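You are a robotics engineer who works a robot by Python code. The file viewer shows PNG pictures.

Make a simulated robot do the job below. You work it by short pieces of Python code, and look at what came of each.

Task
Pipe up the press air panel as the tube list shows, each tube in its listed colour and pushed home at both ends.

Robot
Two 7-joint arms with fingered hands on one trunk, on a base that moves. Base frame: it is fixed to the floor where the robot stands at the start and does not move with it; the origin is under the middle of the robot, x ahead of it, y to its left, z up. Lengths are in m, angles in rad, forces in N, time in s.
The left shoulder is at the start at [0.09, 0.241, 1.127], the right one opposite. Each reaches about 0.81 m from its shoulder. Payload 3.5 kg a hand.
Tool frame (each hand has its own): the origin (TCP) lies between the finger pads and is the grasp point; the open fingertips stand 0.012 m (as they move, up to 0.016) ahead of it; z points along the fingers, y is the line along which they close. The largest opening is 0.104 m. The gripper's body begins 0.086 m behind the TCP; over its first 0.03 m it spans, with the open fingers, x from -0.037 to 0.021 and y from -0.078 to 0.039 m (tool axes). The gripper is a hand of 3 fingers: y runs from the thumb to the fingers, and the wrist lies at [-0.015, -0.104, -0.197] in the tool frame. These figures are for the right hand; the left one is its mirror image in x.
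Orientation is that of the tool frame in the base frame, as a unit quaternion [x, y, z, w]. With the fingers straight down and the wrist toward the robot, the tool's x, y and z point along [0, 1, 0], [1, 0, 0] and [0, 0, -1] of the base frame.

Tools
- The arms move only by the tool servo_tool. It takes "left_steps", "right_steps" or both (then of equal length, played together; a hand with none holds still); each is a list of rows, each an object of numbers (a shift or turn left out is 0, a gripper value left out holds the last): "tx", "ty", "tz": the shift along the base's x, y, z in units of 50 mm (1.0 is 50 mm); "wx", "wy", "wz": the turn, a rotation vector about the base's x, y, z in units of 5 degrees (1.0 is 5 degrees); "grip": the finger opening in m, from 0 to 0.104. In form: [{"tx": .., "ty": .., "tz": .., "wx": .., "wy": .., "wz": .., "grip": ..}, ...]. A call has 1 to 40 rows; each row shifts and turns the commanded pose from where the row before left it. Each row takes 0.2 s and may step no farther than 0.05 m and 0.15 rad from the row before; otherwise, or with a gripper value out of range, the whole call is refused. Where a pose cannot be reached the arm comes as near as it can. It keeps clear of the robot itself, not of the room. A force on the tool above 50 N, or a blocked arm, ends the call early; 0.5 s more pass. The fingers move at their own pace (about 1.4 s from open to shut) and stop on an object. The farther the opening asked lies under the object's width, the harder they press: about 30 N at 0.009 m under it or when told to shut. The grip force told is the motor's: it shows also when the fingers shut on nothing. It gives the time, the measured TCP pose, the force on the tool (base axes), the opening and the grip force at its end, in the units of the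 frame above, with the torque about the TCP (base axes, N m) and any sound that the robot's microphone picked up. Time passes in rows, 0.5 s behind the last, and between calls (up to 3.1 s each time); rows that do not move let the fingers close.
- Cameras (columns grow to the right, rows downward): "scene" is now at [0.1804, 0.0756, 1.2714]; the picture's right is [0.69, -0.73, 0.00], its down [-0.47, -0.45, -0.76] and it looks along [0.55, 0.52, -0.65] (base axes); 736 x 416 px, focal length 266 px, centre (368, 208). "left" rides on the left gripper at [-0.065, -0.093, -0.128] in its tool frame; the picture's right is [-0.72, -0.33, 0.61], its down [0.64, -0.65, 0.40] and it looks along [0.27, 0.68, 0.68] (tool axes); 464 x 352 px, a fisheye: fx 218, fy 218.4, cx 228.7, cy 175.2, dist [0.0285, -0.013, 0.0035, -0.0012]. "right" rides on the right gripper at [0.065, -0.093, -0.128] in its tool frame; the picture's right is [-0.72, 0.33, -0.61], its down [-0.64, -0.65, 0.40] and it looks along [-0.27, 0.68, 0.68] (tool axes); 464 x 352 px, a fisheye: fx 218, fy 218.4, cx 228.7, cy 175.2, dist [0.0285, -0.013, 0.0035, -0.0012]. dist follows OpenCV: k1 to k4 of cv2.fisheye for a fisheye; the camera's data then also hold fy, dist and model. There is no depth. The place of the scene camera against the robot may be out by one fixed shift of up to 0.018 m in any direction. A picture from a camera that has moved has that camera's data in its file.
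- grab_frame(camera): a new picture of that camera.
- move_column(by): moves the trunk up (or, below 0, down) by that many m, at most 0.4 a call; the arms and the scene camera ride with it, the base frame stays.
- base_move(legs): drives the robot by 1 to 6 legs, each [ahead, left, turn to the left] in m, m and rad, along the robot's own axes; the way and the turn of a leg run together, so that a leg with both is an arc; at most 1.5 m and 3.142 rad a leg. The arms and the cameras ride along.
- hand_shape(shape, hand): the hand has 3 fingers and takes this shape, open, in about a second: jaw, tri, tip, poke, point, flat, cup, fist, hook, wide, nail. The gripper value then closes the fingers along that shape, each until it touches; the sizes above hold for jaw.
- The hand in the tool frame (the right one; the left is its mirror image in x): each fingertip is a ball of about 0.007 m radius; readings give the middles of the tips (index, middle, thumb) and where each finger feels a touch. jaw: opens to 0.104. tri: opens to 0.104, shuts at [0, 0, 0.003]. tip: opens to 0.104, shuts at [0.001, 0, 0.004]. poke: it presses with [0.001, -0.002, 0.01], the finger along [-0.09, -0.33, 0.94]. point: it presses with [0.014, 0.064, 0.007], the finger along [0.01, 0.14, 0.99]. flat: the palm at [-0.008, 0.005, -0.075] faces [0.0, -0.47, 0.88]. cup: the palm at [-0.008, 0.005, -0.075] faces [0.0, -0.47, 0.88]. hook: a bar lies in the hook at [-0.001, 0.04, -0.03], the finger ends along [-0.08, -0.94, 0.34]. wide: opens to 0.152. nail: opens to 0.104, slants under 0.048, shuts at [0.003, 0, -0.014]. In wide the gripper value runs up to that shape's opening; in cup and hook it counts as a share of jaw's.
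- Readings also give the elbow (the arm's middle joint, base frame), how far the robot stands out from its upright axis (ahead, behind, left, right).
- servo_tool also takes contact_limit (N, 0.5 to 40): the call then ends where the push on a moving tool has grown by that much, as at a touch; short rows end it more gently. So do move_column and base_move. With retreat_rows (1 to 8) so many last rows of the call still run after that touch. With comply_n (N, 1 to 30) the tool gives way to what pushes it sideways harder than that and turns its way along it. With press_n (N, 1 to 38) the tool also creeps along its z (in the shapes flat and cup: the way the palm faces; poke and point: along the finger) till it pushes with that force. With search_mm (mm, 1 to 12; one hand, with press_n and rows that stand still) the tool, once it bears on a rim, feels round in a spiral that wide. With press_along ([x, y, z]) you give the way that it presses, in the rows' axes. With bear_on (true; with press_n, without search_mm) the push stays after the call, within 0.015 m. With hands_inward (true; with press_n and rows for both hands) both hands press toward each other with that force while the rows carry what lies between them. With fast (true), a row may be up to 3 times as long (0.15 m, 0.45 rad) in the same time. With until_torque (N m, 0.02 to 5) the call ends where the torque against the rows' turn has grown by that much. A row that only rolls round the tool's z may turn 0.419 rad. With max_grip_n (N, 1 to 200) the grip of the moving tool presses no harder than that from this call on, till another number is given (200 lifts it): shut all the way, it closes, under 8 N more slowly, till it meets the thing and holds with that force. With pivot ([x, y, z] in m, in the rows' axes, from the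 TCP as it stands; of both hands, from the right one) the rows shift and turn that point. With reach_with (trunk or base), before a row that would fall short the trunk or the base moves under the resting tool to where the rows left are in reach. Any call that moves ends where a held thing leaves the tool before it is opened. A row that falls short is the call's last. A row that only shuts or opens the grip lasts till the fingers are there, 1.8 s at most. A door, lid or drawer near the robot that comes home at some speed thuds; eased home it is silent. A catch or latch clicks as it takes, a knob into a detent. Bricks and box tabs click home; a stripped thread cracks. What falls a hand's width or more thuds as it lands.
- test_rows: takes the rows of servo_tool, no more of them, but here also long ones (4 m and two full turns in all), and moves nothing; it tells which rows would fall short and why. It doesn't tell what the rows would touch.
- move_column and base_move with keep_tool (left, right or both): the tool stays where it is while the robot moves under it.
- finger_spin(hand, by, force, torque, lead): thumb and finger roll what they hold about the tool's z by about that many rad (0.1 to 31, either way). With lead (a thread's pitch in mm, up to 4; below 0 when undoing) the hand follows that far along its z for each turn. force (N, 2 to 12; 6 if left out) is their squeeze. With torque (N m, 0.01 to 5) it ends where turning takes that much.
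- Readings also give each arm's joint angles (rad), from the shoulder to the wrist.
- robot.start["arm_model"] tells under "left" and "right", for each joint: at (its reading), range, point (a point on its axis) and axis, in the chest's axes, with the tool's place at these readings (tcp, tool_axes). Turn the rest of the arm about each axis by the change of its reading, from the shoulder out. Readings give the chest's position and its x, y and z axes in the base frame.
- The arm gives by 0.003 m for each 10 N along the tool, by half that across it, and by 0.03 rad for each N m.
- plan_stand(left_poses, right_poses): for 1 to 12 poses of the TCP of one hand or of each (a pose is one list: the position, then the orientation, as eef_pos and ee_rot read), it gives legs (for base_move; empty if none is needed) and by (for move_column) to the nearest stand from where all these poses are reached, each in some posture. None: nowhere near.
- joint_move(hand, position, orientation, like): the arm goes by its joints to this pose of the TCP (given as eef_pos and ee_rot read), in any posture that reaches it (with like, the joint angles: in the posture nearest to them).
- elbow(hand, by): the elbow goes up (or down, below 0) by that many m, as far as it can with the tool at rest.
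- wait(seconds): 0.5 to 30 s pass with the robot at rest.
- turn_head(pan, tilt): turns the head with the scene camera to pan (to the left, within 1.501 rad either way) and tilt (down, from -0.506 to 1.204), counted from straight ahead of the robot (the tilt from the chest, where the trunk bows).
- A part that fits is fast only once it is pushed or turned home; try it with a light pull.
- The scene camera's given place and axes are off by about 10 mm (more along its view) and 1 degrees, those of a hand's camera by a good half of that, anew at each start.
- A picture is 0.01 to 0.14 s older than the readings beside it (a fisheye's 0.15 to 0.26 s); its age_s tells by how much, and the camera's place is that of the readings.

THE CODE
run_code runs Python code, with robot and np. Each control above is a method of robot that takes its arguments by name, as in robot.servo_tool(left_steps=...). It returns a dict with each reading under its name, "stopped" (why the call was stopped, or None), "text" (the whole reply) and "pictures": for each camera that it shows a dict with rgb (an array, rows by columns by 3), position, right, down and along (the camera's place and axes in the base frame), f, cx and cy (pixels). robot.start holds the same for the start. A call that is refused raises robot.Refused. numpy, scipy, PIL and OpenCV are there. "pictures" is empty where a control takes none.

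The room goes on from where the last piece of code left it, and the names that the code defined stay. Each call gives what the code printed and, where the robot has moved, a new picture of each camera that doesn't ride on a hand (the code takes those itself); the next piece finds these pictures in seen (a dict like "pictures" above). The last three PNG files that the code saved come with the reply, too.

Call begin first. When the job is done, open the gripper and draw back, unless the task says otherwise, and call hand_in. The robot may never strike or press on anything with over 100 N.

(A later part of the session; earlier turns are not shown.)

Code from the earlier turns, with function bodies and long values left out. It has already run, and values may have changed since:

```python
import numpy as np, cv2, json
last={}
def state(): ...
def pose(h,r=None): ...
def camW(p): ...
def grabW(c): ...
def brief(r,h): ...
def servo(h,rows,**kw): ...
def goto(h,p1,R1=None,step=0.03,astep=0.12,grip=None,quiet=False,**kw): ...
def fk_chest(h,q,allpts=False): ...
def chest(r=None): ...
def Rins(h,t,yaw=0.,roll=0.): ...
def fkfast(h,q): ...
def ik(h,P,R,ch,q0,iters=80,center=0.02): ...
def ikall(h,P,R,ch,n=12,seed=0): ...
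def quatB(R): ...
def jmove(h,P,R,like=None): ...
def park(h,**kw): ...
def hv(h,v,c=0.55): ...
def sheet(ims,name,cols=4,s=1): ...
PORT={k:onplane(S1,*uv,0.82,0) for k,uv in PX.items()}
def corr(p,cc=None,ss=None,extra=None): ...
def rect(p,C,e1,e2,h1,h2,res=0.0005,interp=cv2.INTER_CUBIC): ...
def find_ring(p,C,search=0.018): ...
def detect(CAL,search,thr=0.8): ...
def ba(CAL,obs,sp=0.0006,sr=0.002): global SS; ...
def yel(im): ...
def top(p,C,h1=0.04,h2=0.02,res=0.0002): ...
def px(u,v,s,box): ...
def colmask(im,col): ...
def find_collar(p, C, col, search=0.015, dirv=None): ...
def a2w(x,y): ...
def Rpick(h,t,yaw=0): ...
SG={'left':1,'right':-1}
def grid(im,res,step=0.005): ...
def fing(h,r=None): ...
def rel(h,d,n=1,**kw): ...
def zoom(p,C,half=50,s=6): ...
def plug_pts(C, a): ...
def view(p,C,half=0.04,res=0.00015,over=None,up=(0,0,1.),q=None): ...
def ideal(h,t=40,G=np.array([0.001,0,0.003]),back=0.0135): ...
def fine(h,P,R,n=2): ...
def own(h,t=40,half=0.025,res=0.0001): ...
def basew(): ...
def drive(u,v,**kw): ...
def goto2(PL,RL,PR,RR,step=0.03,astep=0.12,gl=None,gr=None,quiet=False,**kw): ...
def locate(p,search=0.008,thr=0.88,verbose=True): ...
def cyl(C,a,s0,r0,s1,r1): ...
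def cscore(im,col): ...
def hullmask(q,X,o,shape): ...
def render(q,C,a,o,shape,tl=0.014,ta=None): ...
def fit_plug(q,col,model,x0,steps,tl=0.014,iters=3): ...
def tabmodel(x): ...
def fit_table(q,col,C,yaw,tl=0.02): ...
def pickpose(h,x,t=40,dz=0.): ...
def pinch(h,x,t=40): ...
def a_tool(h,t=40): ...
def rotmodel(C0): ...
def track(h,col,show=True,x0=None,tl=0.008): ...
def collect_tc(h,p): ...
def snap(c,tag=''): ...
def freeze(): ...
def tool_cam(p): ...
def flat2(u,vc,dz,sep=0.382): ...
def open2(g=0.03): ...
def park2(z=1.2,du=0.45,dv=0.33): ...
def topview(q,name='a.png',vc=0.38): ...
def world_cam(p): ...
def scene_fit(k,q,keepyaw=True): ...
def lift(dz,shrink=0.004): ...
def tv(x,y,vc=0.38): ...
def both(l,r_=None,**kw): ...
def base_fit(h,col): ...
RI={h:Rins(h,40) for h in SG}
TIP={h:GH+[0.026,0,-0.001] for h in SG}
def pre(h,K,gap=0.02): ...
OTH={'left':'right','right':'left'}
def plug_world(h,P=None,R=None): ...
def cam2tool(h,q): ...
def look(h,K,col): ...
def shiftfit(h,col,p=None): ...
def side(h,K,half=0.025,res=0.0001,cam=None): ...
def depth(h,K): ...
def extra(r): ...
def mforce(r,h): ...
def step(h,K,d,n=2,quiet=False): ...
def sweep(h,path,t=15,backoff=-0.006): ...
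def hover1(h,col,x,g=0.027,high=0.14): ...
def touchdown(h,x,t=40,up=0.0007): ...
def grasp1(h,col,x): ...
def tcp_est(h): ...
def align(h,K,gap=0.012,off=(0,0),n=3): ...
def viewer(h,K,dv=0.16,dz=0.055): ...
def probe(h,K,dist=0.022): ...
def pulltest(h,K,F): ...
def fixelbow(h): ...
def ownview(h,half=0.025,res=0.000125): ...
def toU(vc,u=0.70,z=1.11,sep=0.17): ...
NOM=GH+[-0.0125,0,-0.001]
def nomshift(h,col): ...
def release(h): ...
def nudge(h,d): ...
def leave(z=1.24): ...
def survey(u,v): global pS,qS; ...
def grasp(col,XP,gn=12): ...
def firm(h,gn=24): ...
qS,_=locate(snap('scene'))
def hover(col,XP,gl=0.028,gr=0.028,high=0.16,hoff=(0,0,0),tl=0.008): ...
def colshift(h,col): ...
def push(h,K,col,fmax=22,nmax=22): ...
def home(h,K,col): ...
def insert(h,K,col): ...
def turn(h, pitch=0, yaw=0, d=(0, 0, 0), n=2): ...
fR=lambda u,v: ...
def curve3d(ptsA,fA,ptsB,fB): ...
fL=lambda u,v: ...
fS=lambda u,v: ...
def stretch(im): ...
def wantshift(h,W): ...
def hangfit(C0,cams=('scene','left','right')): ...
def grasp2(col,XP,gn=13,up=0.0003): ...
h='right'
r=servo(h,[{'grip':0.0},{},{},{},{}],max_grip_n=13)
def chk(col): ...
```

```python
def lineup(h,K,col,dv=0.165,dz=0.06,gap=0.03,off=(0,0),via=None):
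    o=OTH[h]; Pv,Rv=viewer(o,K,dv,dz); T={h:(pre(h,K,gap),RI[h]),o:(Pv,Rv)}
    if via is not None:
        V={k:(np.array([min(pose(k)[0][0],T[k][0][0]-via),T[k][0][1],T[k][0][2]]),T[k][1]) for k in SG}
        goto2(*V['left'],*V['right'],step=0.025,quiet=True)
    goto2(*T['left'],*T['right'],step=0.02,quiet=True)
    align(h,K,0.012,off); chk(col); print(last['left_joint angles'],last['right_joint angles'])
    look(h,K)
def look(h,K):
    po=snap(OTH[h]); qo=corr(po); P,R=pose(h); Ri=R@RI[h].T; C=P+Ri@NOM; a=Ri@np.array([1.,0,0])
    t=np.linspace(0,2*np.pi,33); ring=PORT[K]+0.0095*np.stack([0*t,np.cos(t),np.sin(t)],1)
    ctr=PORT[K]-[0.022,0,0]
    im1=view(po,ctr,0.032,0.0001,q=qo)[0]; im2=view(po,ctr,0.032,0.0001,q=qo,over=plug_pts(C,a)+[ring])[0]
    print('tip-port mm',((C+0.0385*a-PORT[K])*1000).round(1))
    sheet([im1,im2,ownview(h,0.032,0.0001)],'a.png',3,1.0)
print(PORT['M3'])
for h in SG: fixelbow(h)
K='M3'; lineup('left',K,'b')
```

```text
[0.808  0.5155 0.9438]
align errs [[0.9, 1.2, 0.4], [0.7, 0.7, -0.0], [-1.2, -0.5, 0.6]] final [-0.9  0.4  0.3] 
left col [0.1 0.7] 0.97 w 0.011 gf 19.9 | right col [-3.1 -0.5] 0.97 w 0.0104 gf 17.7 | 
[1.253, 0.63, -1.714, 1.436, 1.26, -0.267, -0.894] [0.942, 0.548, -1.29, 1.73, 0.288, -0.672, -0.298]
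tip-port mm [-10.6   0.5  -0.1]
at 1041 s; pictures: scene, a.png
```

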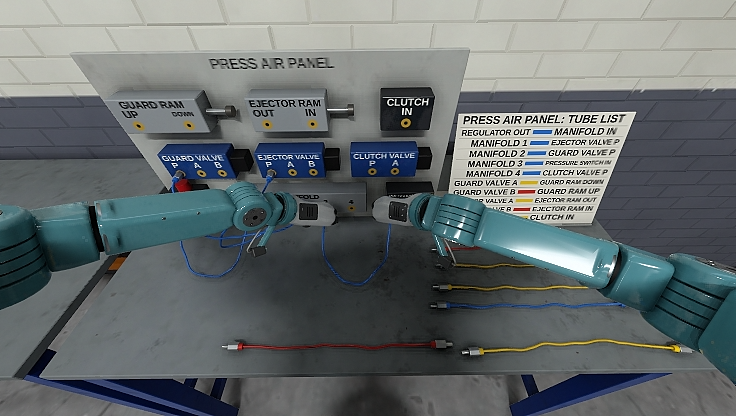

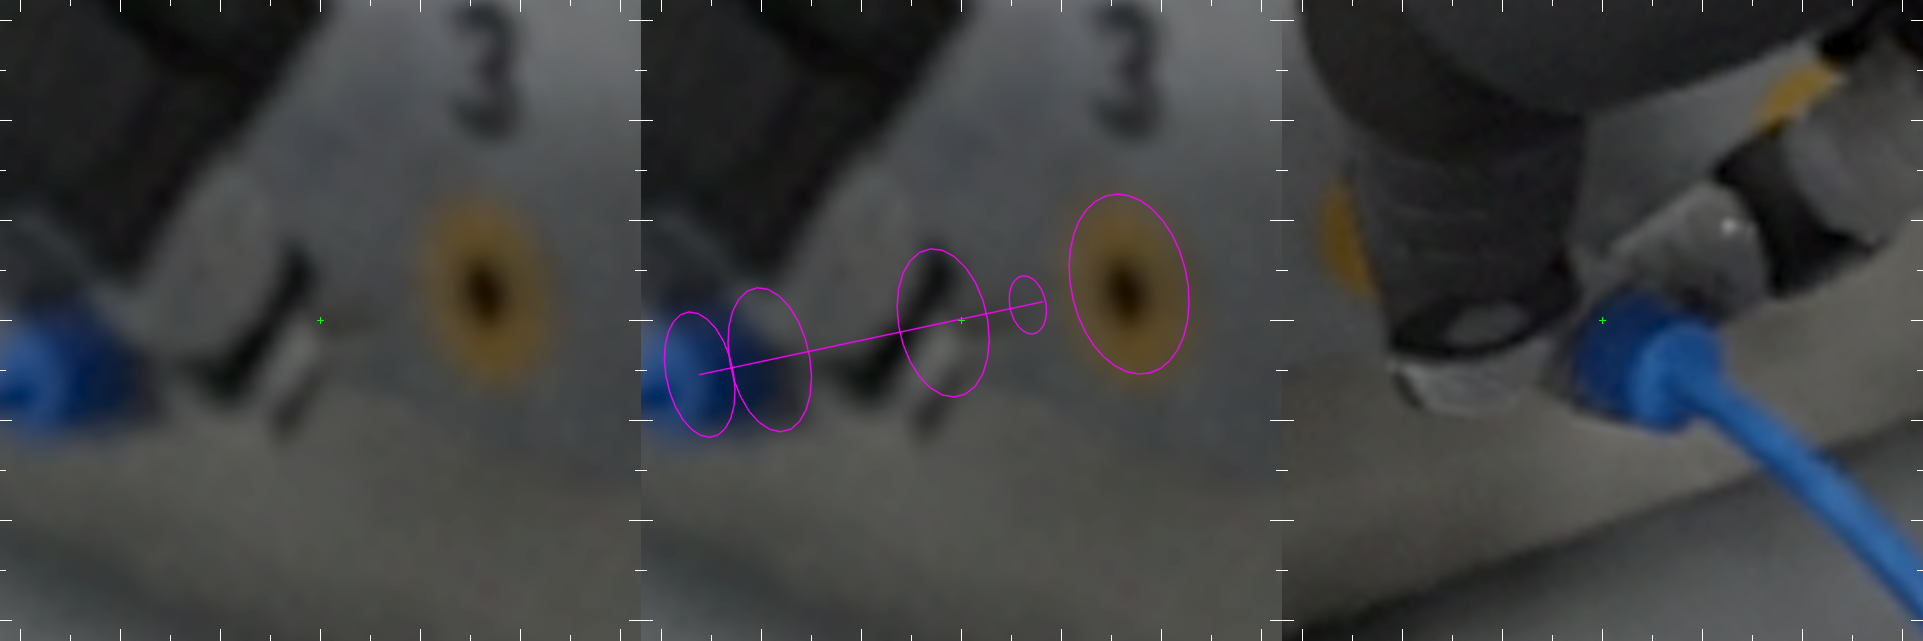

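```python
ok=insert('left',K,'b'); print(ok); fing('right'); print(colshift('right','b'))
```

```text
left t 1044.3 pos [0.7877 0.515  0.949 ] F [ 0.4 -0.7  0.4] w 0.011 gf 19.8 stop stopped in row 12 (left hand): the force on the tool changed by as much as was asked; the commanded pose now lies on the row's line, as far along as the tool got
probe depth 7.8 lat [-0.5  0.2] 
collar [0.1 0.6] -> [0.4 1.1] 0.97
view from right dist 0.328 dir [ 0.64  0.73 -0.27]
firm 22.2 
push 8.1:[-2, 0, 0](0.1,0.0) | 9.1:[-4, 0, 0](0.5,0.1) | 11.4:[-4, 0, 0](0.2,-0.1) | 11.9:[-4, 0, 0](0.1,-0.1) | 12.1:[-6, 0, 0](0.4,0.1) | 12.6:[-8, 0, 0](0.2,0.2) | 13.1:[-9, 1, 1](0.3,0.3) | 15.4:[-11, 1, 1](0.6,0.3) | 17.6:[-10, 1, 1](0.3,0.4) snap snap
  tips [[-0.0027, 0.0113, 0.0031], [0.0084, -0.0018, -0.0586], [-0.0026, -0.0127, 0.0033]] touch [[-0.0029, 0.0066, 0.0031], None, [-0.0032, -0.0079, 0.0036]] w 0.0121 gf 22.0
pull 17.2:-4.5 | 16.6:-0.3 | 16.3:1.7 | 15.0:5.5 holds
view from right dist 0.328 dir [ 0.64  0.73 -0.27]
view from left dist 0.256 dir [ 0.76 -0.36 -0.54]
True
  tips [[0.0016, 0.0119, 0.0037], [-0.009, -0.0019, -0.0588], [0.0018, -0.0124, 0.0037]] touch [[0.0018, 0.0078, 0.0035], None, [0.002, -0.0078, 0.0025]] w 0.0103 gf 18.1
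(array([-2.6531, -0.3373]), np.float64(0.9670140147209167))
at 1061 s; pictures: scene, a.png
```

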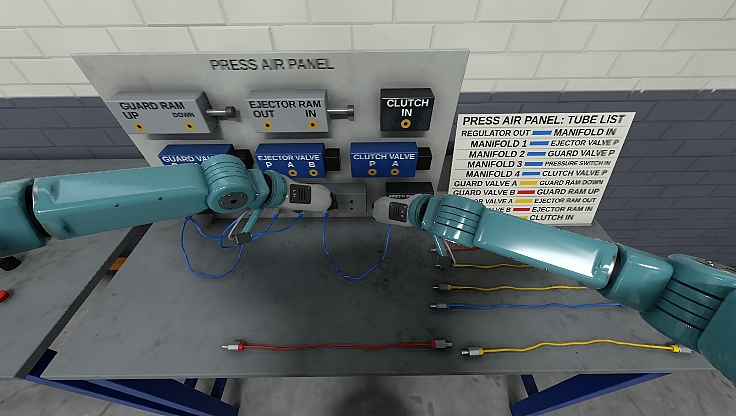

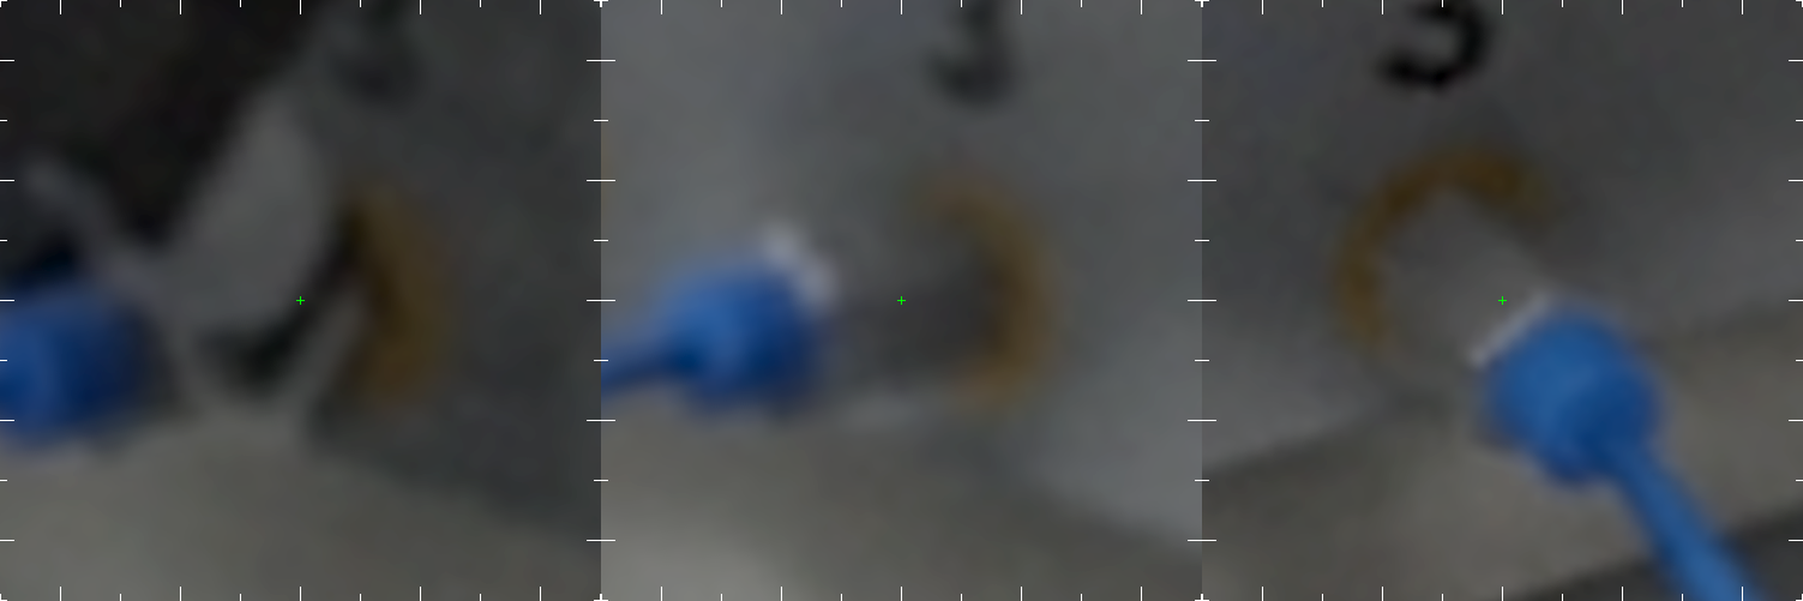

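```python
K='PS'; lineup('right',K,'b')
```

```text
align errs [[-0.8, 0.1, -0.6], [-0.7, 0.1, -0.7], [-0.3, 0.4, 0.5]] final [-0.3 -0.1 -0.1] 
left col [-10.2  -7.3] 0.36 w 0.0311 gf 0.1 | right col [-3.  -0.1] 0.97 w 0.0103 gf 17.8 | 
[1.012, 0.581, -1.391, 1.735, 0.264, -0.646, -0.197] [1.271, 0.611, -1.744, 1.438, 1.183, -0.264, -0.796]
tip-port mm [-11.5  -0.3   0.4]
at 1066 s; pictures: scene, a.png
```

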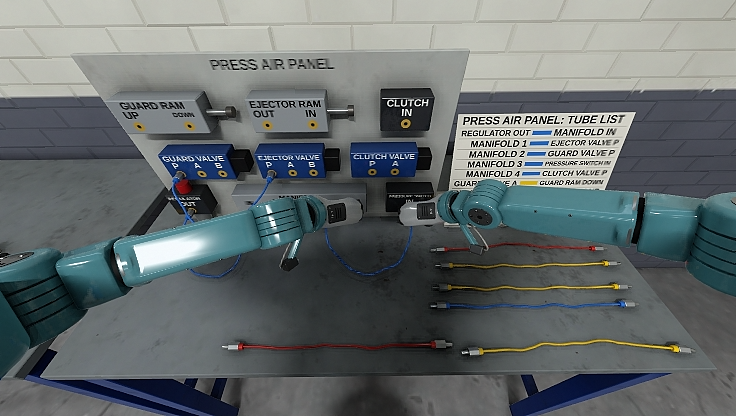

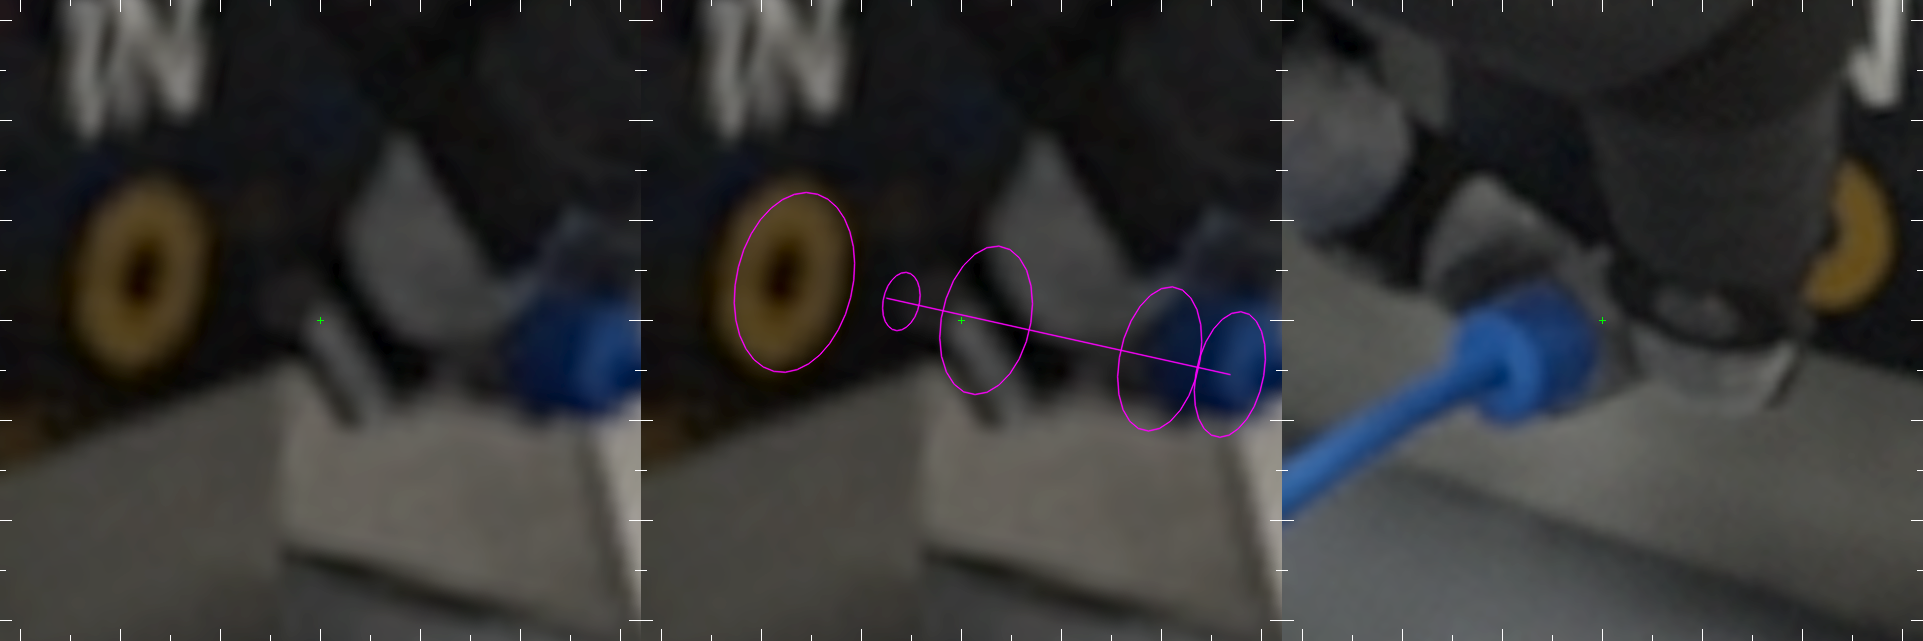

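```python
TIP0=TIP['left'].copy()
def insert2(h,K,col,du=0.):
    TIP[h]=TIP0+[du,0,0]
    try:
        if du<-0.001: nudge(h,[-du,0,0])
        return insert(h,K,col)
    finally: TIP[h]=TIP0.copy()
ok=insert2('right',K,'b',-0.0035); print(ok)
```

```text
right t 1070.4 pos [0.7894 0.3002 0.9489] F [0.5 0.7 0.6] w 0.0103 gf 18.3 stop stopped in row 12 (right hand): the force on the tool changed by as much as was asked; the commanded pose now lies on the row's line, as far along as the tool got
probe depth 6.0 lat [-0.6 -0.1] 
collar [-2.6 -0.5] -> [-3.5 -0.1] 0.97
view from left dist 0.329 dir [ 0.64 -0.72 -0.28]
firm 21.7 
push 6.2:[-2, 0, 1](0.2,0.1) | 6.5:[-4, 0, 0](-0.1,0.2) | 9.0:[-3, 1, 0](-0.1,0.2) | 9.3:[-5, 0, 0](-0.4,0.3) | 11.2:[-7, 0, 0](-0.7,0.7) | 12.4:[-8, 0, 0](-0.9,0.9) | 12.8:[-9, 1, 1](-0.7,0.9) | 13.4:[-11, 0, 1](-0.9,1.3) | 14.5:[-9, 1, 0](-0.7,1.0) snap | 17.1:[-10, -1, 2](-0.8,1.2) snap
  tips [[0.0016, 0.0106, 0.0046], [-0.009, -0.0019, -0.0588], [0.0023, -0.0123, 0.0038]] touch [[0.0035, 0.0085, 0.0043], None, [0.002, -0.0085, 0.0036]] w 0.0098 gf 22.4
pull 16.5:-4.7 | 16.3:-3.7 | 15.6:-1.1 | 14.2:0.5 | 13.9:3.2 holds
view from left dist 0.329 dir [ 0.64 -0.72 -0.28]
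view from right dist 0.253 dir [ 0.75  0.38 -0.54]
True
at 1088 s; pictures: scene, a.png
```

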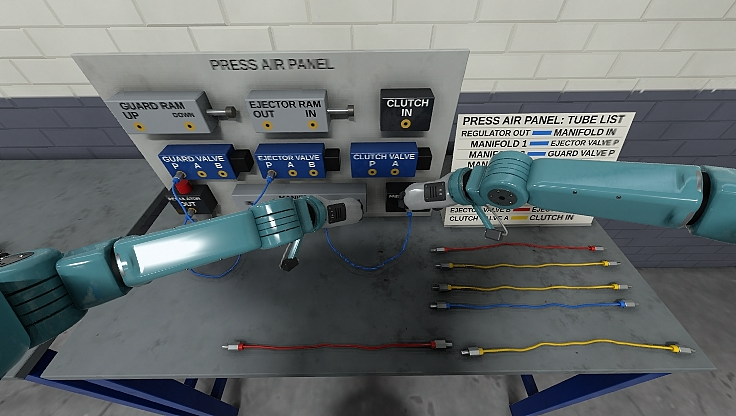

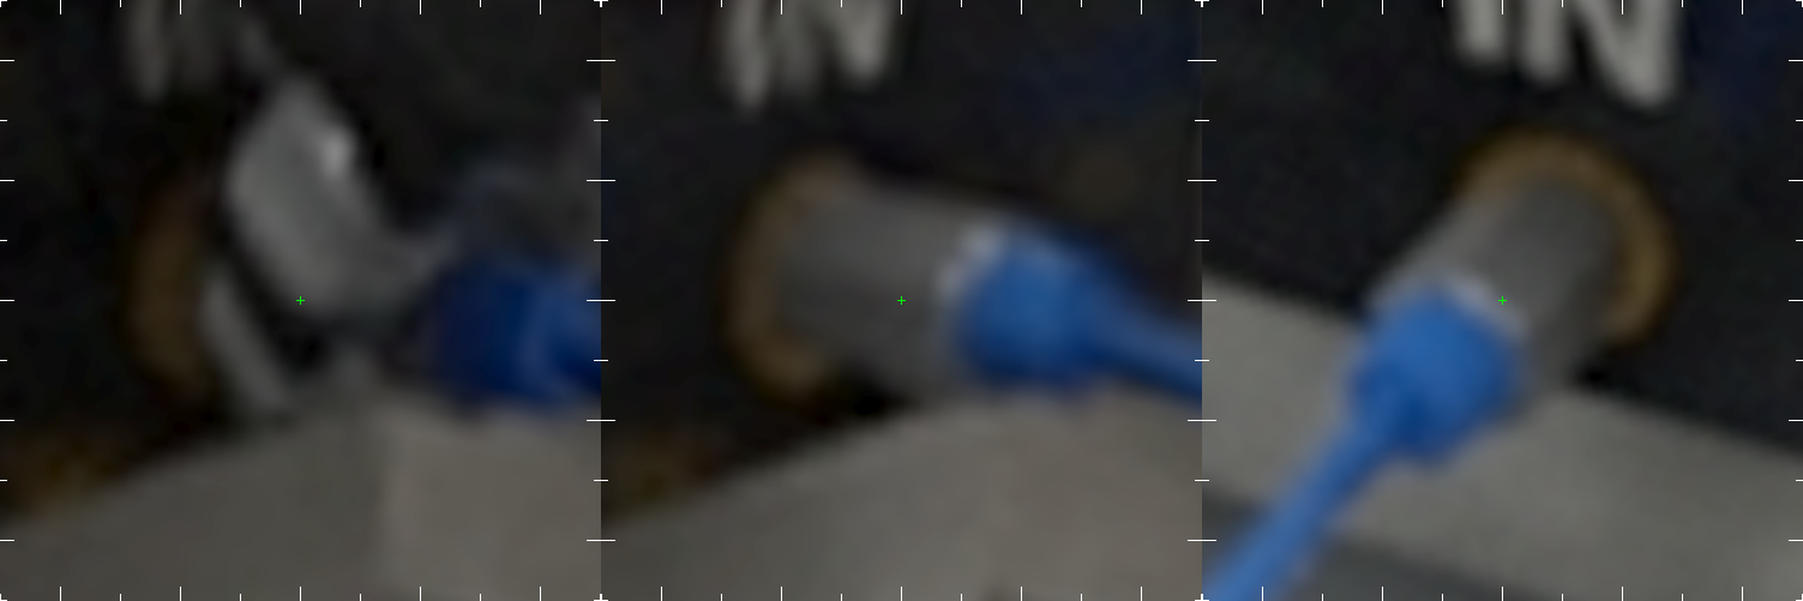

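```python
leave(1.2)
drive(0.08,0.40)
survey(0.08,0.04)
import shutil; shutil.copy('a.png','b.png')
XP=scene_fit('b4',qS)
ims=hover('b',XP)
sheet(ims,'a.png',2,1.2)
```

```text
base [0.0761 0.4039 0.0034] None
base [ 0.0841  0.0358 -0.0016] None
locate scene 8 extra mm/mrad [-0.4 -0.5 -0.1  0.3 -0.6  0.3] mean off [ 0.   0.  -0.2] rms 0.03
[1.497, 1.433, -1.229, 2.3, 1.18, -1.114, -0.012] [1.782, 1.438, -1.531, 2.29, 1.196, -1.08, -0.003]
b4 left [0.5765 0.2341] 90.5 0.96
b4 right [ 0.5752 -0.1523] -90.8 0.953
[1.042, 0.41, -1.644, 1.543, 0.194, -1.662, 1.087] [1.19, 0.349, -1.859, 1.525, 0.361, -1.639, 1.237]
left hand-cam shift [-0.5 -0. ] tube dyaw 0.4 0.986
right hand-cam shift [ 0.2 -0.1] tube dyaw -0.4 0.98
at 1102 s; pictures: scene, b.png, a.png
```

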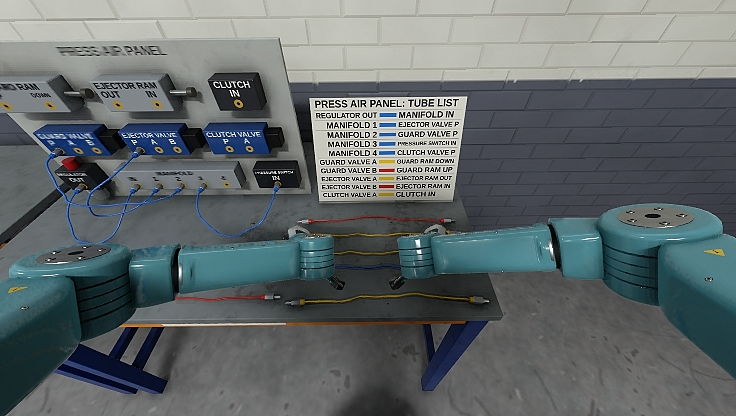

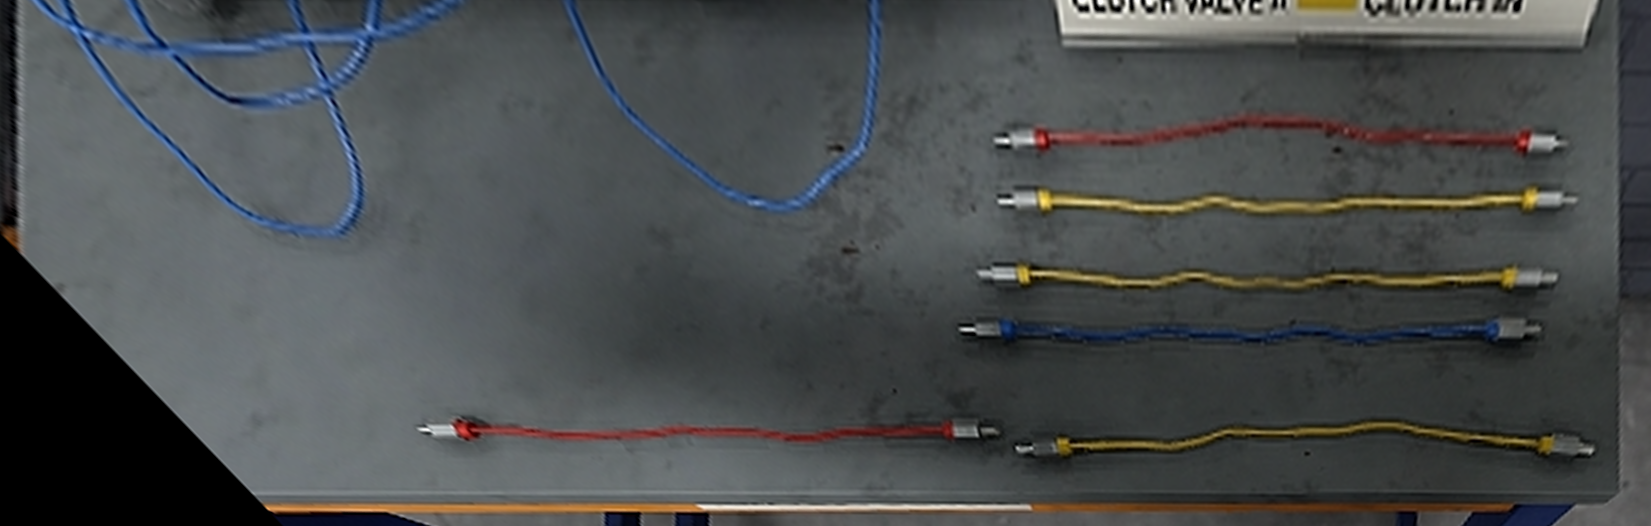

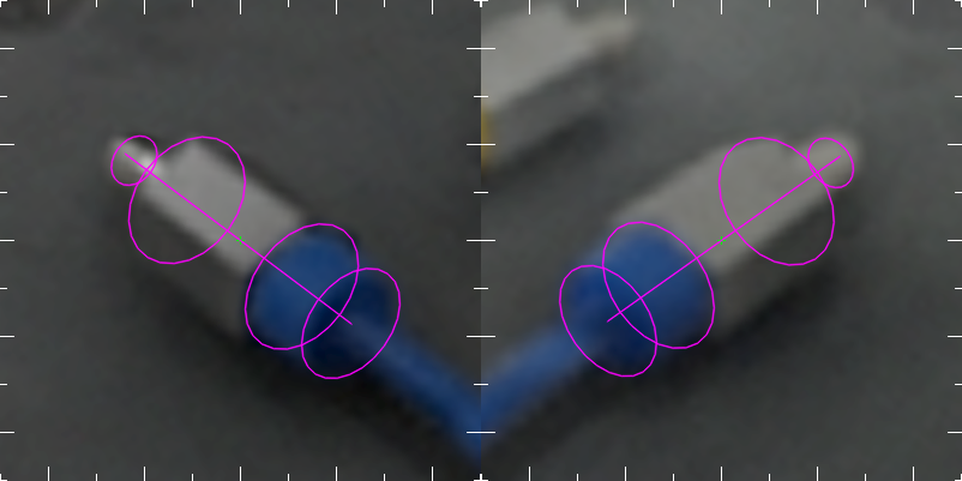

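```python
def grasp2(col,XP,gn=13,up=0.0003):
    goto2(*pickpose('left',XP['left'],dz=0.012),*pickpose('right',XP['right'],dz=0.012),step=0.01,quiet=True)
    for h in SG:
        touchdown(h,XP[h],up=up)
        r=servo(h,[{'grip':0.023}]); z0=pose(h)[0][2]
        r=servo(h,[{'grip':0.0},{},{},{}],max_grip_n=gn); print('  z at close',round(z0,4),end=' '); brief(r,h)
    state(); chk(col)
    for h in SG:
        if last[h+'_grip_force']<0.6*gn:
            servo(h,[{'grip':0.022},{}]); r=servo(h,[{'grip':0.0},{},{},{},{}],max_grip_n=gn); print('reclosed',end=' '); brief(r,h); chk(col)
    for h in SG: fing(h)
grasp2('b',XP)
sheet([ownview('left',0.025,0.0001),ownview('right',0.025,0.0001)],'a.png',2,1.0)
```

```text
left touch z 0.8709 True xy err [-0.3 -0.5]
  z at close 0.8713 left t 1108.7 pos [0.5759 0.2438 0.8714] F [-0.5 -0.1  0.3] w 0.0135 gf 8.4 stop None
right touch z 0.8726 True xy err [0.8 0.8]
  z at close 0.8726 right t 1114.2 pos [ 0.5759 -0.1621  0.873 ] F [-0.5 -0.7  1.2] w 0.0147 gf 6.0 stop None
left col [-0.3 -1.5] 0.97 w 0.0115 gf 13.2 | right col [-2.  -1.9] 0.96 w 0.0162 gf 5.3 | 
reclosed right t 1117.7 pos [ 0.576  -0.1618  0.8729] F [0.2 0.6 1.8] w 0.0093 gf 6.1 stop None
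left col [-0.2 -1.6] 0.97 w 0.0115 gf 12.8 | right col [-2.6 -1.7] 0.96 w 0.0093 gf 6.1 | 
  tips [[-0.0008, 0.0123, 0.0043], [0.0075, -0.0031, -0.0588], [0.0005, -0.0117, 0.0034]] touch [[-0.0004, 0.009, 0.004], None, [-0.0011, -0.0064, 0.0033]] w 0.0115 gf 12.8
  tips [[-0.0001, 0.0142, 0.0041], [-0.0089, -0.003, -0.0554], [-0.0005, -0.0114, 0.0027]] touch [[0.0014, 0.0103, 0.0059], None, [0.0012, -0.0078, 0.0039]] w 0.0093 gf 6.1
at 1118 s; pictures: scene, a.png
```

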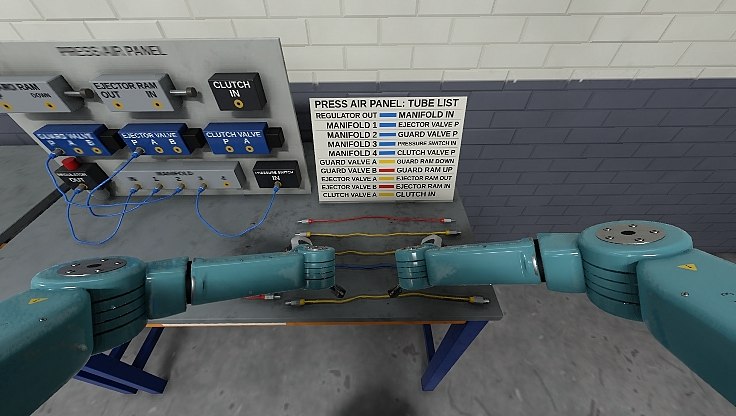

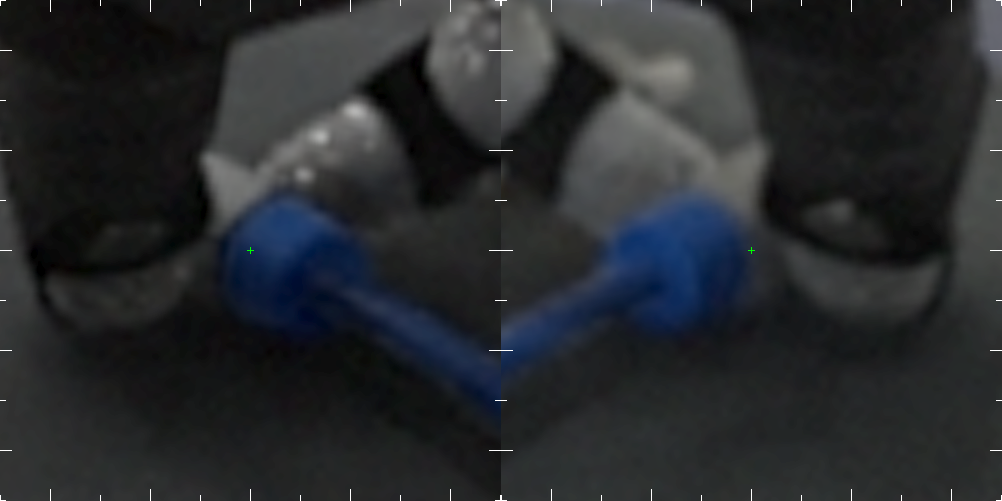

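```python
h='right'
servo(h,[{'grip':0.022},{}]); nudge(h,[0,0.001,0.0004]); print(colshift(h,'b'),pose(h)[0])
r=servo(h,[{'grip':0.0},{},{},{},{}],max_grip_n=13); brief(r,h); fing(h); print(colshift(h,'b'))
state(); fing(h); chk('b')
```

```text
(array([-0.333 , -1.7445]), np.float64(0.9547314643859863)) [ 0.5746 -0.1628  0.8701]
right t 1122.2 pos [ 0.5746 -0.1627  0.8705] F [-0.4 -0.5  0.4] w 0.0098 gf 5.7 stop None
  tips [[0.001, 0.0118, 0.0035], [-0.0073, -0.0025, -0.0578], [0.0, -0.0148, 0.0035]] touch [[0.0007, 0.008, 0.0057], None, [-0.0004, -0.0087, 0.0033]] w 0.0098 gf 5.7
(array([-0.1725, -1.4849]), np.float64(0.9629181623458862))
  tips [[0.001, 0.0118, 0.0035], [-0.0073, -0.0025, -0.0578], [0.0, -0.0148, 0.0035]] touch [[0.0014, 0.0083, 0.0059], None, [0.0007, -0.0094, 0.0029]] w 0.0098 gf 6.2
left col [-0.2 -1.5] 0.98 w 0.0114 gf 13.5 | right col [-0.1 -1.4] 0.96 w 0.0098 gf 6.2 |
at 1123 s; pictures: scene
```

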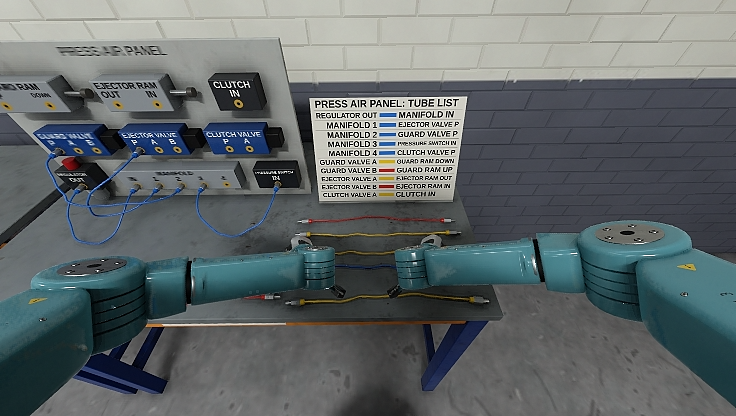

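```python
servo(h,[{'grip':0.022},{}]); nudge(h,[0,0.0,0.0006]); print(colshift(h,'b'),pose(h)[0])
r=servo(h,[{'grip':0.0},{},{},{},{},{},{}],max_grip_n=4); brief(r,h); fing(h); print(colshift(h,'b'))
r=servo(h,[{'grip':0.0},{},{}],max_grip_n=13); brief(r,h); fing(h); print(colshift(h,'b'))
state(); fing(h); chk('b')
```

```text
(array([ 0.5433, -1.4733]), np.float64(0.9558073282241821)) [ 0.575  -0.162   0.8731]
right t 1127.0 pos [ 0.5751 -0.162   0.8732] F [-0.5  0.5  0.7] w 0.0108 gf 3.7 stop None
  tips [[0.0007, 0.0118, 0.0049], [-0.009, -0.0029, -0.055], [-0.0008, -0.0144, 0.0021]] touch [[0.0008, 0.0068, 0.0054], None, [0.001, -0.0097, 0.005]] w 0.0108 gf 3.7
(array([-0.1505, -0.7105]), np.float64(0.9676127433776855))
right t 1127.8 pos [ 0.5752 -0.1622  0.8735] F [ 0.2 -0.2  1.7] w 0.0104 gf 12.9 stop None
  tips [[0.0015, 0.0112, 0.0036], [-0.0088, -0.0013, -0.0586], [0.0002, -0.0131, 0.003]] touch [[0.0023, 0.0072, 0.005], None, [0.0008, -0.0072, 0.0031]] w 0.0104 gf 12.9
(array([-0.4491, -0.3483]), np.float64(0.96826171875))
  tips [[0.0015, 0.0112, 0.0036], [-0.0092, -0.0017, -0.0598], [0.0002, -0.0131, 0.003]] touch [[0.0016, 0.0074, 0.0048], None, [0.001, -0.0085, 0.003]] w 0.0101 gf 13.0
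left col [-0.2 -1.5] 0.98 w 0.0114 gf 13.1 | right col [-0.2 -0.2] 0.98 w 0.0101 gf 13.0 |
at 1128 s; pictures: scene
```

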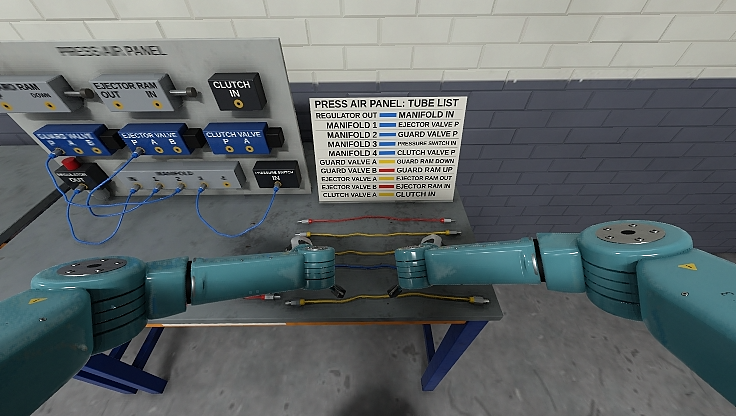

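```python
def grasp2(col,XP,gn=13,up=0.0003):
    goto2(*pickpose('left',XP['left'],dz=0.012),*pickpose('right',XP['right'],dz=0.012),step=0.01,quiet=True)
    for h in SG:
        touchdown(h,XP[h],up=up)
        r=servo(h,[{'grip':0.022}]); z0=pose(h)[0][2]
        r=servo(h,[{'grip':0.0},{},{},{},{},{},{}],max_grip_n=4); print('  z at close',round(z0,4),end=' '); brief(r,h)
        r=servo(h,[{'grip':0.0},{}],max_grip_n=gn)
    state(); chk(col)
    for h in SG: fing(h)
r=both([{'grip':0.0},{},{}],max_grip_n=18); chk('b')
lift(0.10,0.008); chk('b')
toU(0.04); chk('b')
drive(0.19,0.40); chk('b')
for h in SG: fixelbow(h)
K='M4'; lineup('left',K,'b')
```

```text
left col [-0.2 -0.9] 0.97 w 0.0124 gf 18.0 | right col [-0.5 -0.5] 0.96 w 0.0093 gf 18.1 | 
  tips [[-0.0041, 0.0124, 0.0031], [0.0075, -0.0031, -0.0588], [-0.0023, -0.0118, 0.0019]] touch [[-0.0039, 0.0094, 0.0039], None, [-0.0042, -0.0068, 0.0031]] w 0.0134 gf 18.1
  tips [[0.0014, 0.0113, 0.0042], [-0.0092, -0.0017, -0.0598], [0.0002, -0.0131, 0.003]] touch [[0.0014, 0.0065, 0.0043], None, [0.0011, -0.008, 0.0034]] w 0.0092 gf 17.8
left col [1.7 0.4] 0.97 w 0.0134 gf 18.1 | right col [-0.7 -0.2] 0.95 w 0.0092 gf 17.8 | 
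left col [1.8 0.7] 0.94 w 0.0134 gf 17.7 | right col [-1.2 -0.6] 0.94 w 0.0087 gf 17.7 | 
base [0.1897 0.3974 0.0054] None
left col [1.7 0.1] 0.98 w 0.0116 gf 18.2 | right col [-0.9  0.1] 0.96 w 0.0087 gf 18.3 | 
align errs [[0.6, 0.6, -1.7], [0.3, -0.3, 1.2], [0.2, -0.3, 1.1]] final [-0.7 -0.1 -0.5] 
left col [-0.5 -0.3] 0.96 w 0.011 gf 18.1 | right col [-0.9  0.3] 0.97 w 0.0087 gf 18.0 | 
[1.332, 0.473, -1.82, 1.4, 0.948, -0.269, -0.463] [0.995, 0.731, -1.337, 1.787, 0.387, -0.56, -0.316]
tip-port mm [-11.4   0.2   0.7]
at 1148 s; pictures: scene, a.png
```

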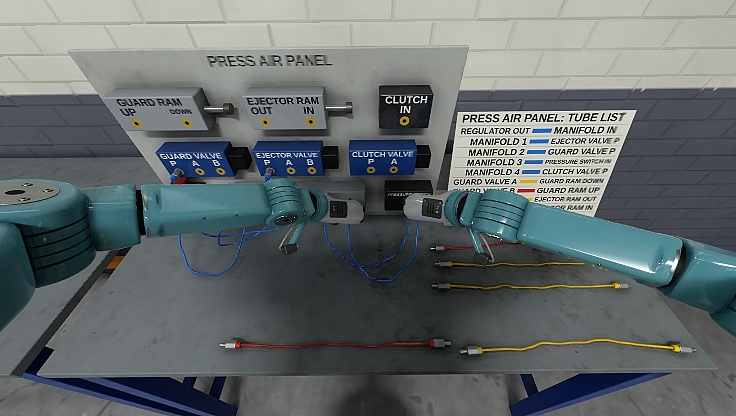

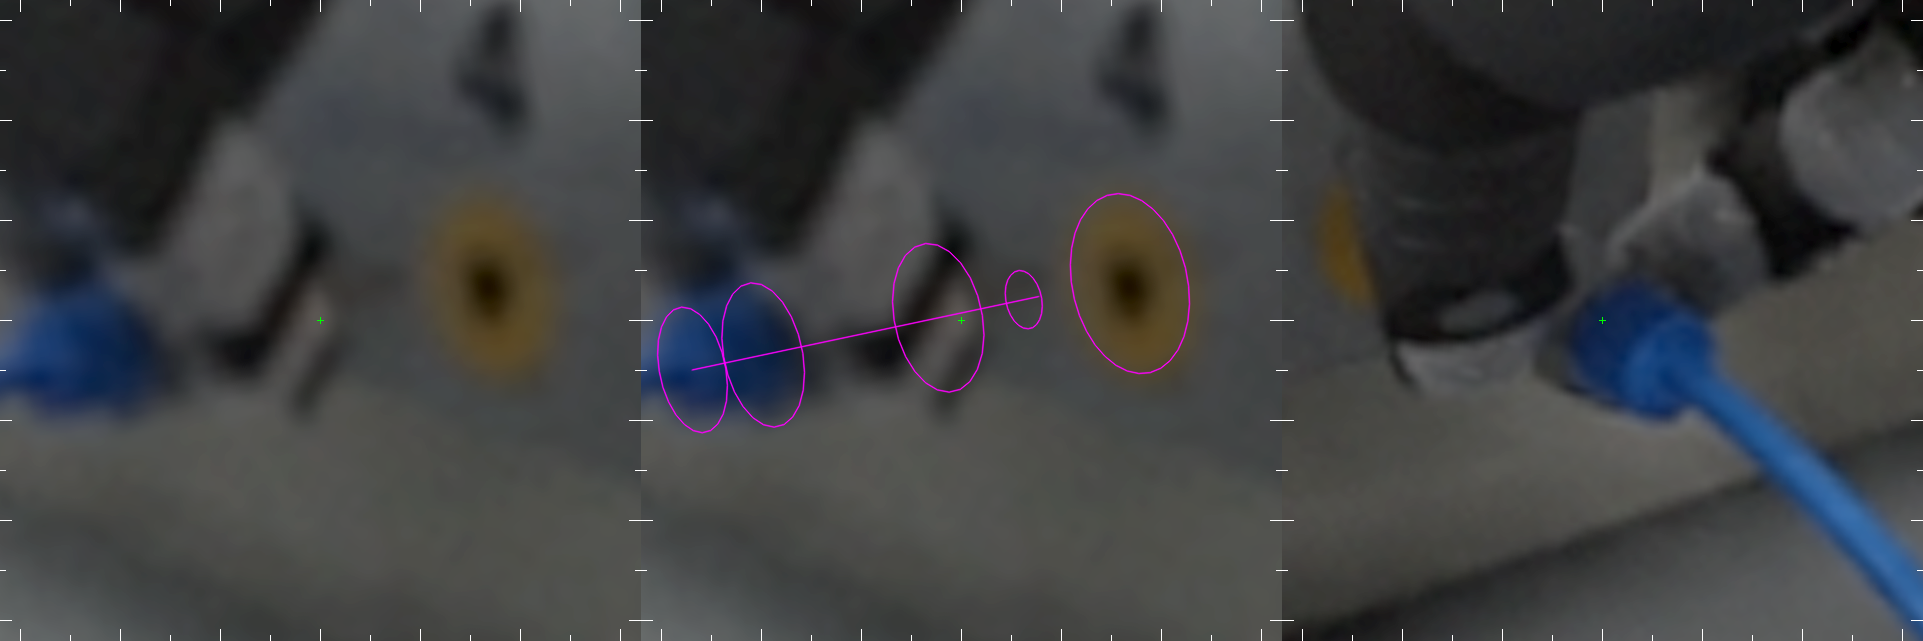

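```python
nudge('left',[0,0,-0.0013])
ok=insert2('left',K,'b'); print(ok); shutil.copy('a.png','b.png')
if ok:
    K='CV_P'
    goto2([0.72,0.54,1.10],RI['left'],[0.73,0.33,1.07],RI['right'],step=0.02,quiet=True)
    lineup('right',K,'b')
```

```text
left t 1151.3 pos [0.7864 0.4498 0.9477] F [ 1.   0.6 -0.2] w 0.011 gf 17.6 stop stopped in row 12 (left hand): the force on the tool changed by as much as was asked; the commanded pose now lies on the row's line, as far along as the tool got
probe depth 6.5 lat [-0.7 -1.2] 
collar [-0.5 -0.2] -> [-0.1 -0.1] 0.95
view from right dist 0.328 dir [ 0.63  0.73 -0.27]
firm 22.0 
push 7.3:[-3, 0, 0](0.1,-0.1) | 7.1:[-4, 0, 0](0.4,0.0) | 9.1:[-3, -1, -1](0.2,0.1) | 10.5:[-4, 0, 0](0.5,0.1) | 11.1:[-6, 0, 0](0.9,0.3) | 11.5:[-8, 0, 0](0.7,-0.1) | 12.7:[-10, 1, 0](1.0,-0.0) | 13.4:[-11, 1, 1](1.1,0.3) | 15.6:[-9, 0, -1](1.0,0.0) snap | 16.8:[-11, 1, 0](1.1,0.3) snap
  tips [[-0.001, 0.0125, 0.0032], [0.0078, -0.0032, -0.0598], [-0.001, -0.0121, 0.002]] touch [[-0.002, 0.0088, 0.0033], None, [-0.0018, -0.0073, 0.0031]] w 0.0123 gf 22.1
pull 17.4:-5.7 | 16.5:1.2 | 16.1:4.1 holds
view from right dist 0.328 dir [ 0.63  0.73 -0.27]
view from left dist 0.257 dir [ 0.76 -0.36 -0.53]
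True
align errs [[0.4, -1.0, -0.2], [0.8, 0.8, -0.2], [-0.4, 0.0, -0.1]] final [-0.2 -0.2 -0.2] 
left col [-7.6 -5.4] 0.35 w 0.03 gf 0.0 | right col [-0.3  0.1] 0.93 w 0.0088 gf 17.9 | 
[1.002, 0.841, -0.984, 1.962, 0.815, -0.812, -0.677] [1.36, 0.445, -1.485, 1.55, 1.037, -0.661, -0.565]
tip-port mm [-12.1  -0.6   0.6]
at 1176 s; pictures: scene, b.png, a.png
```

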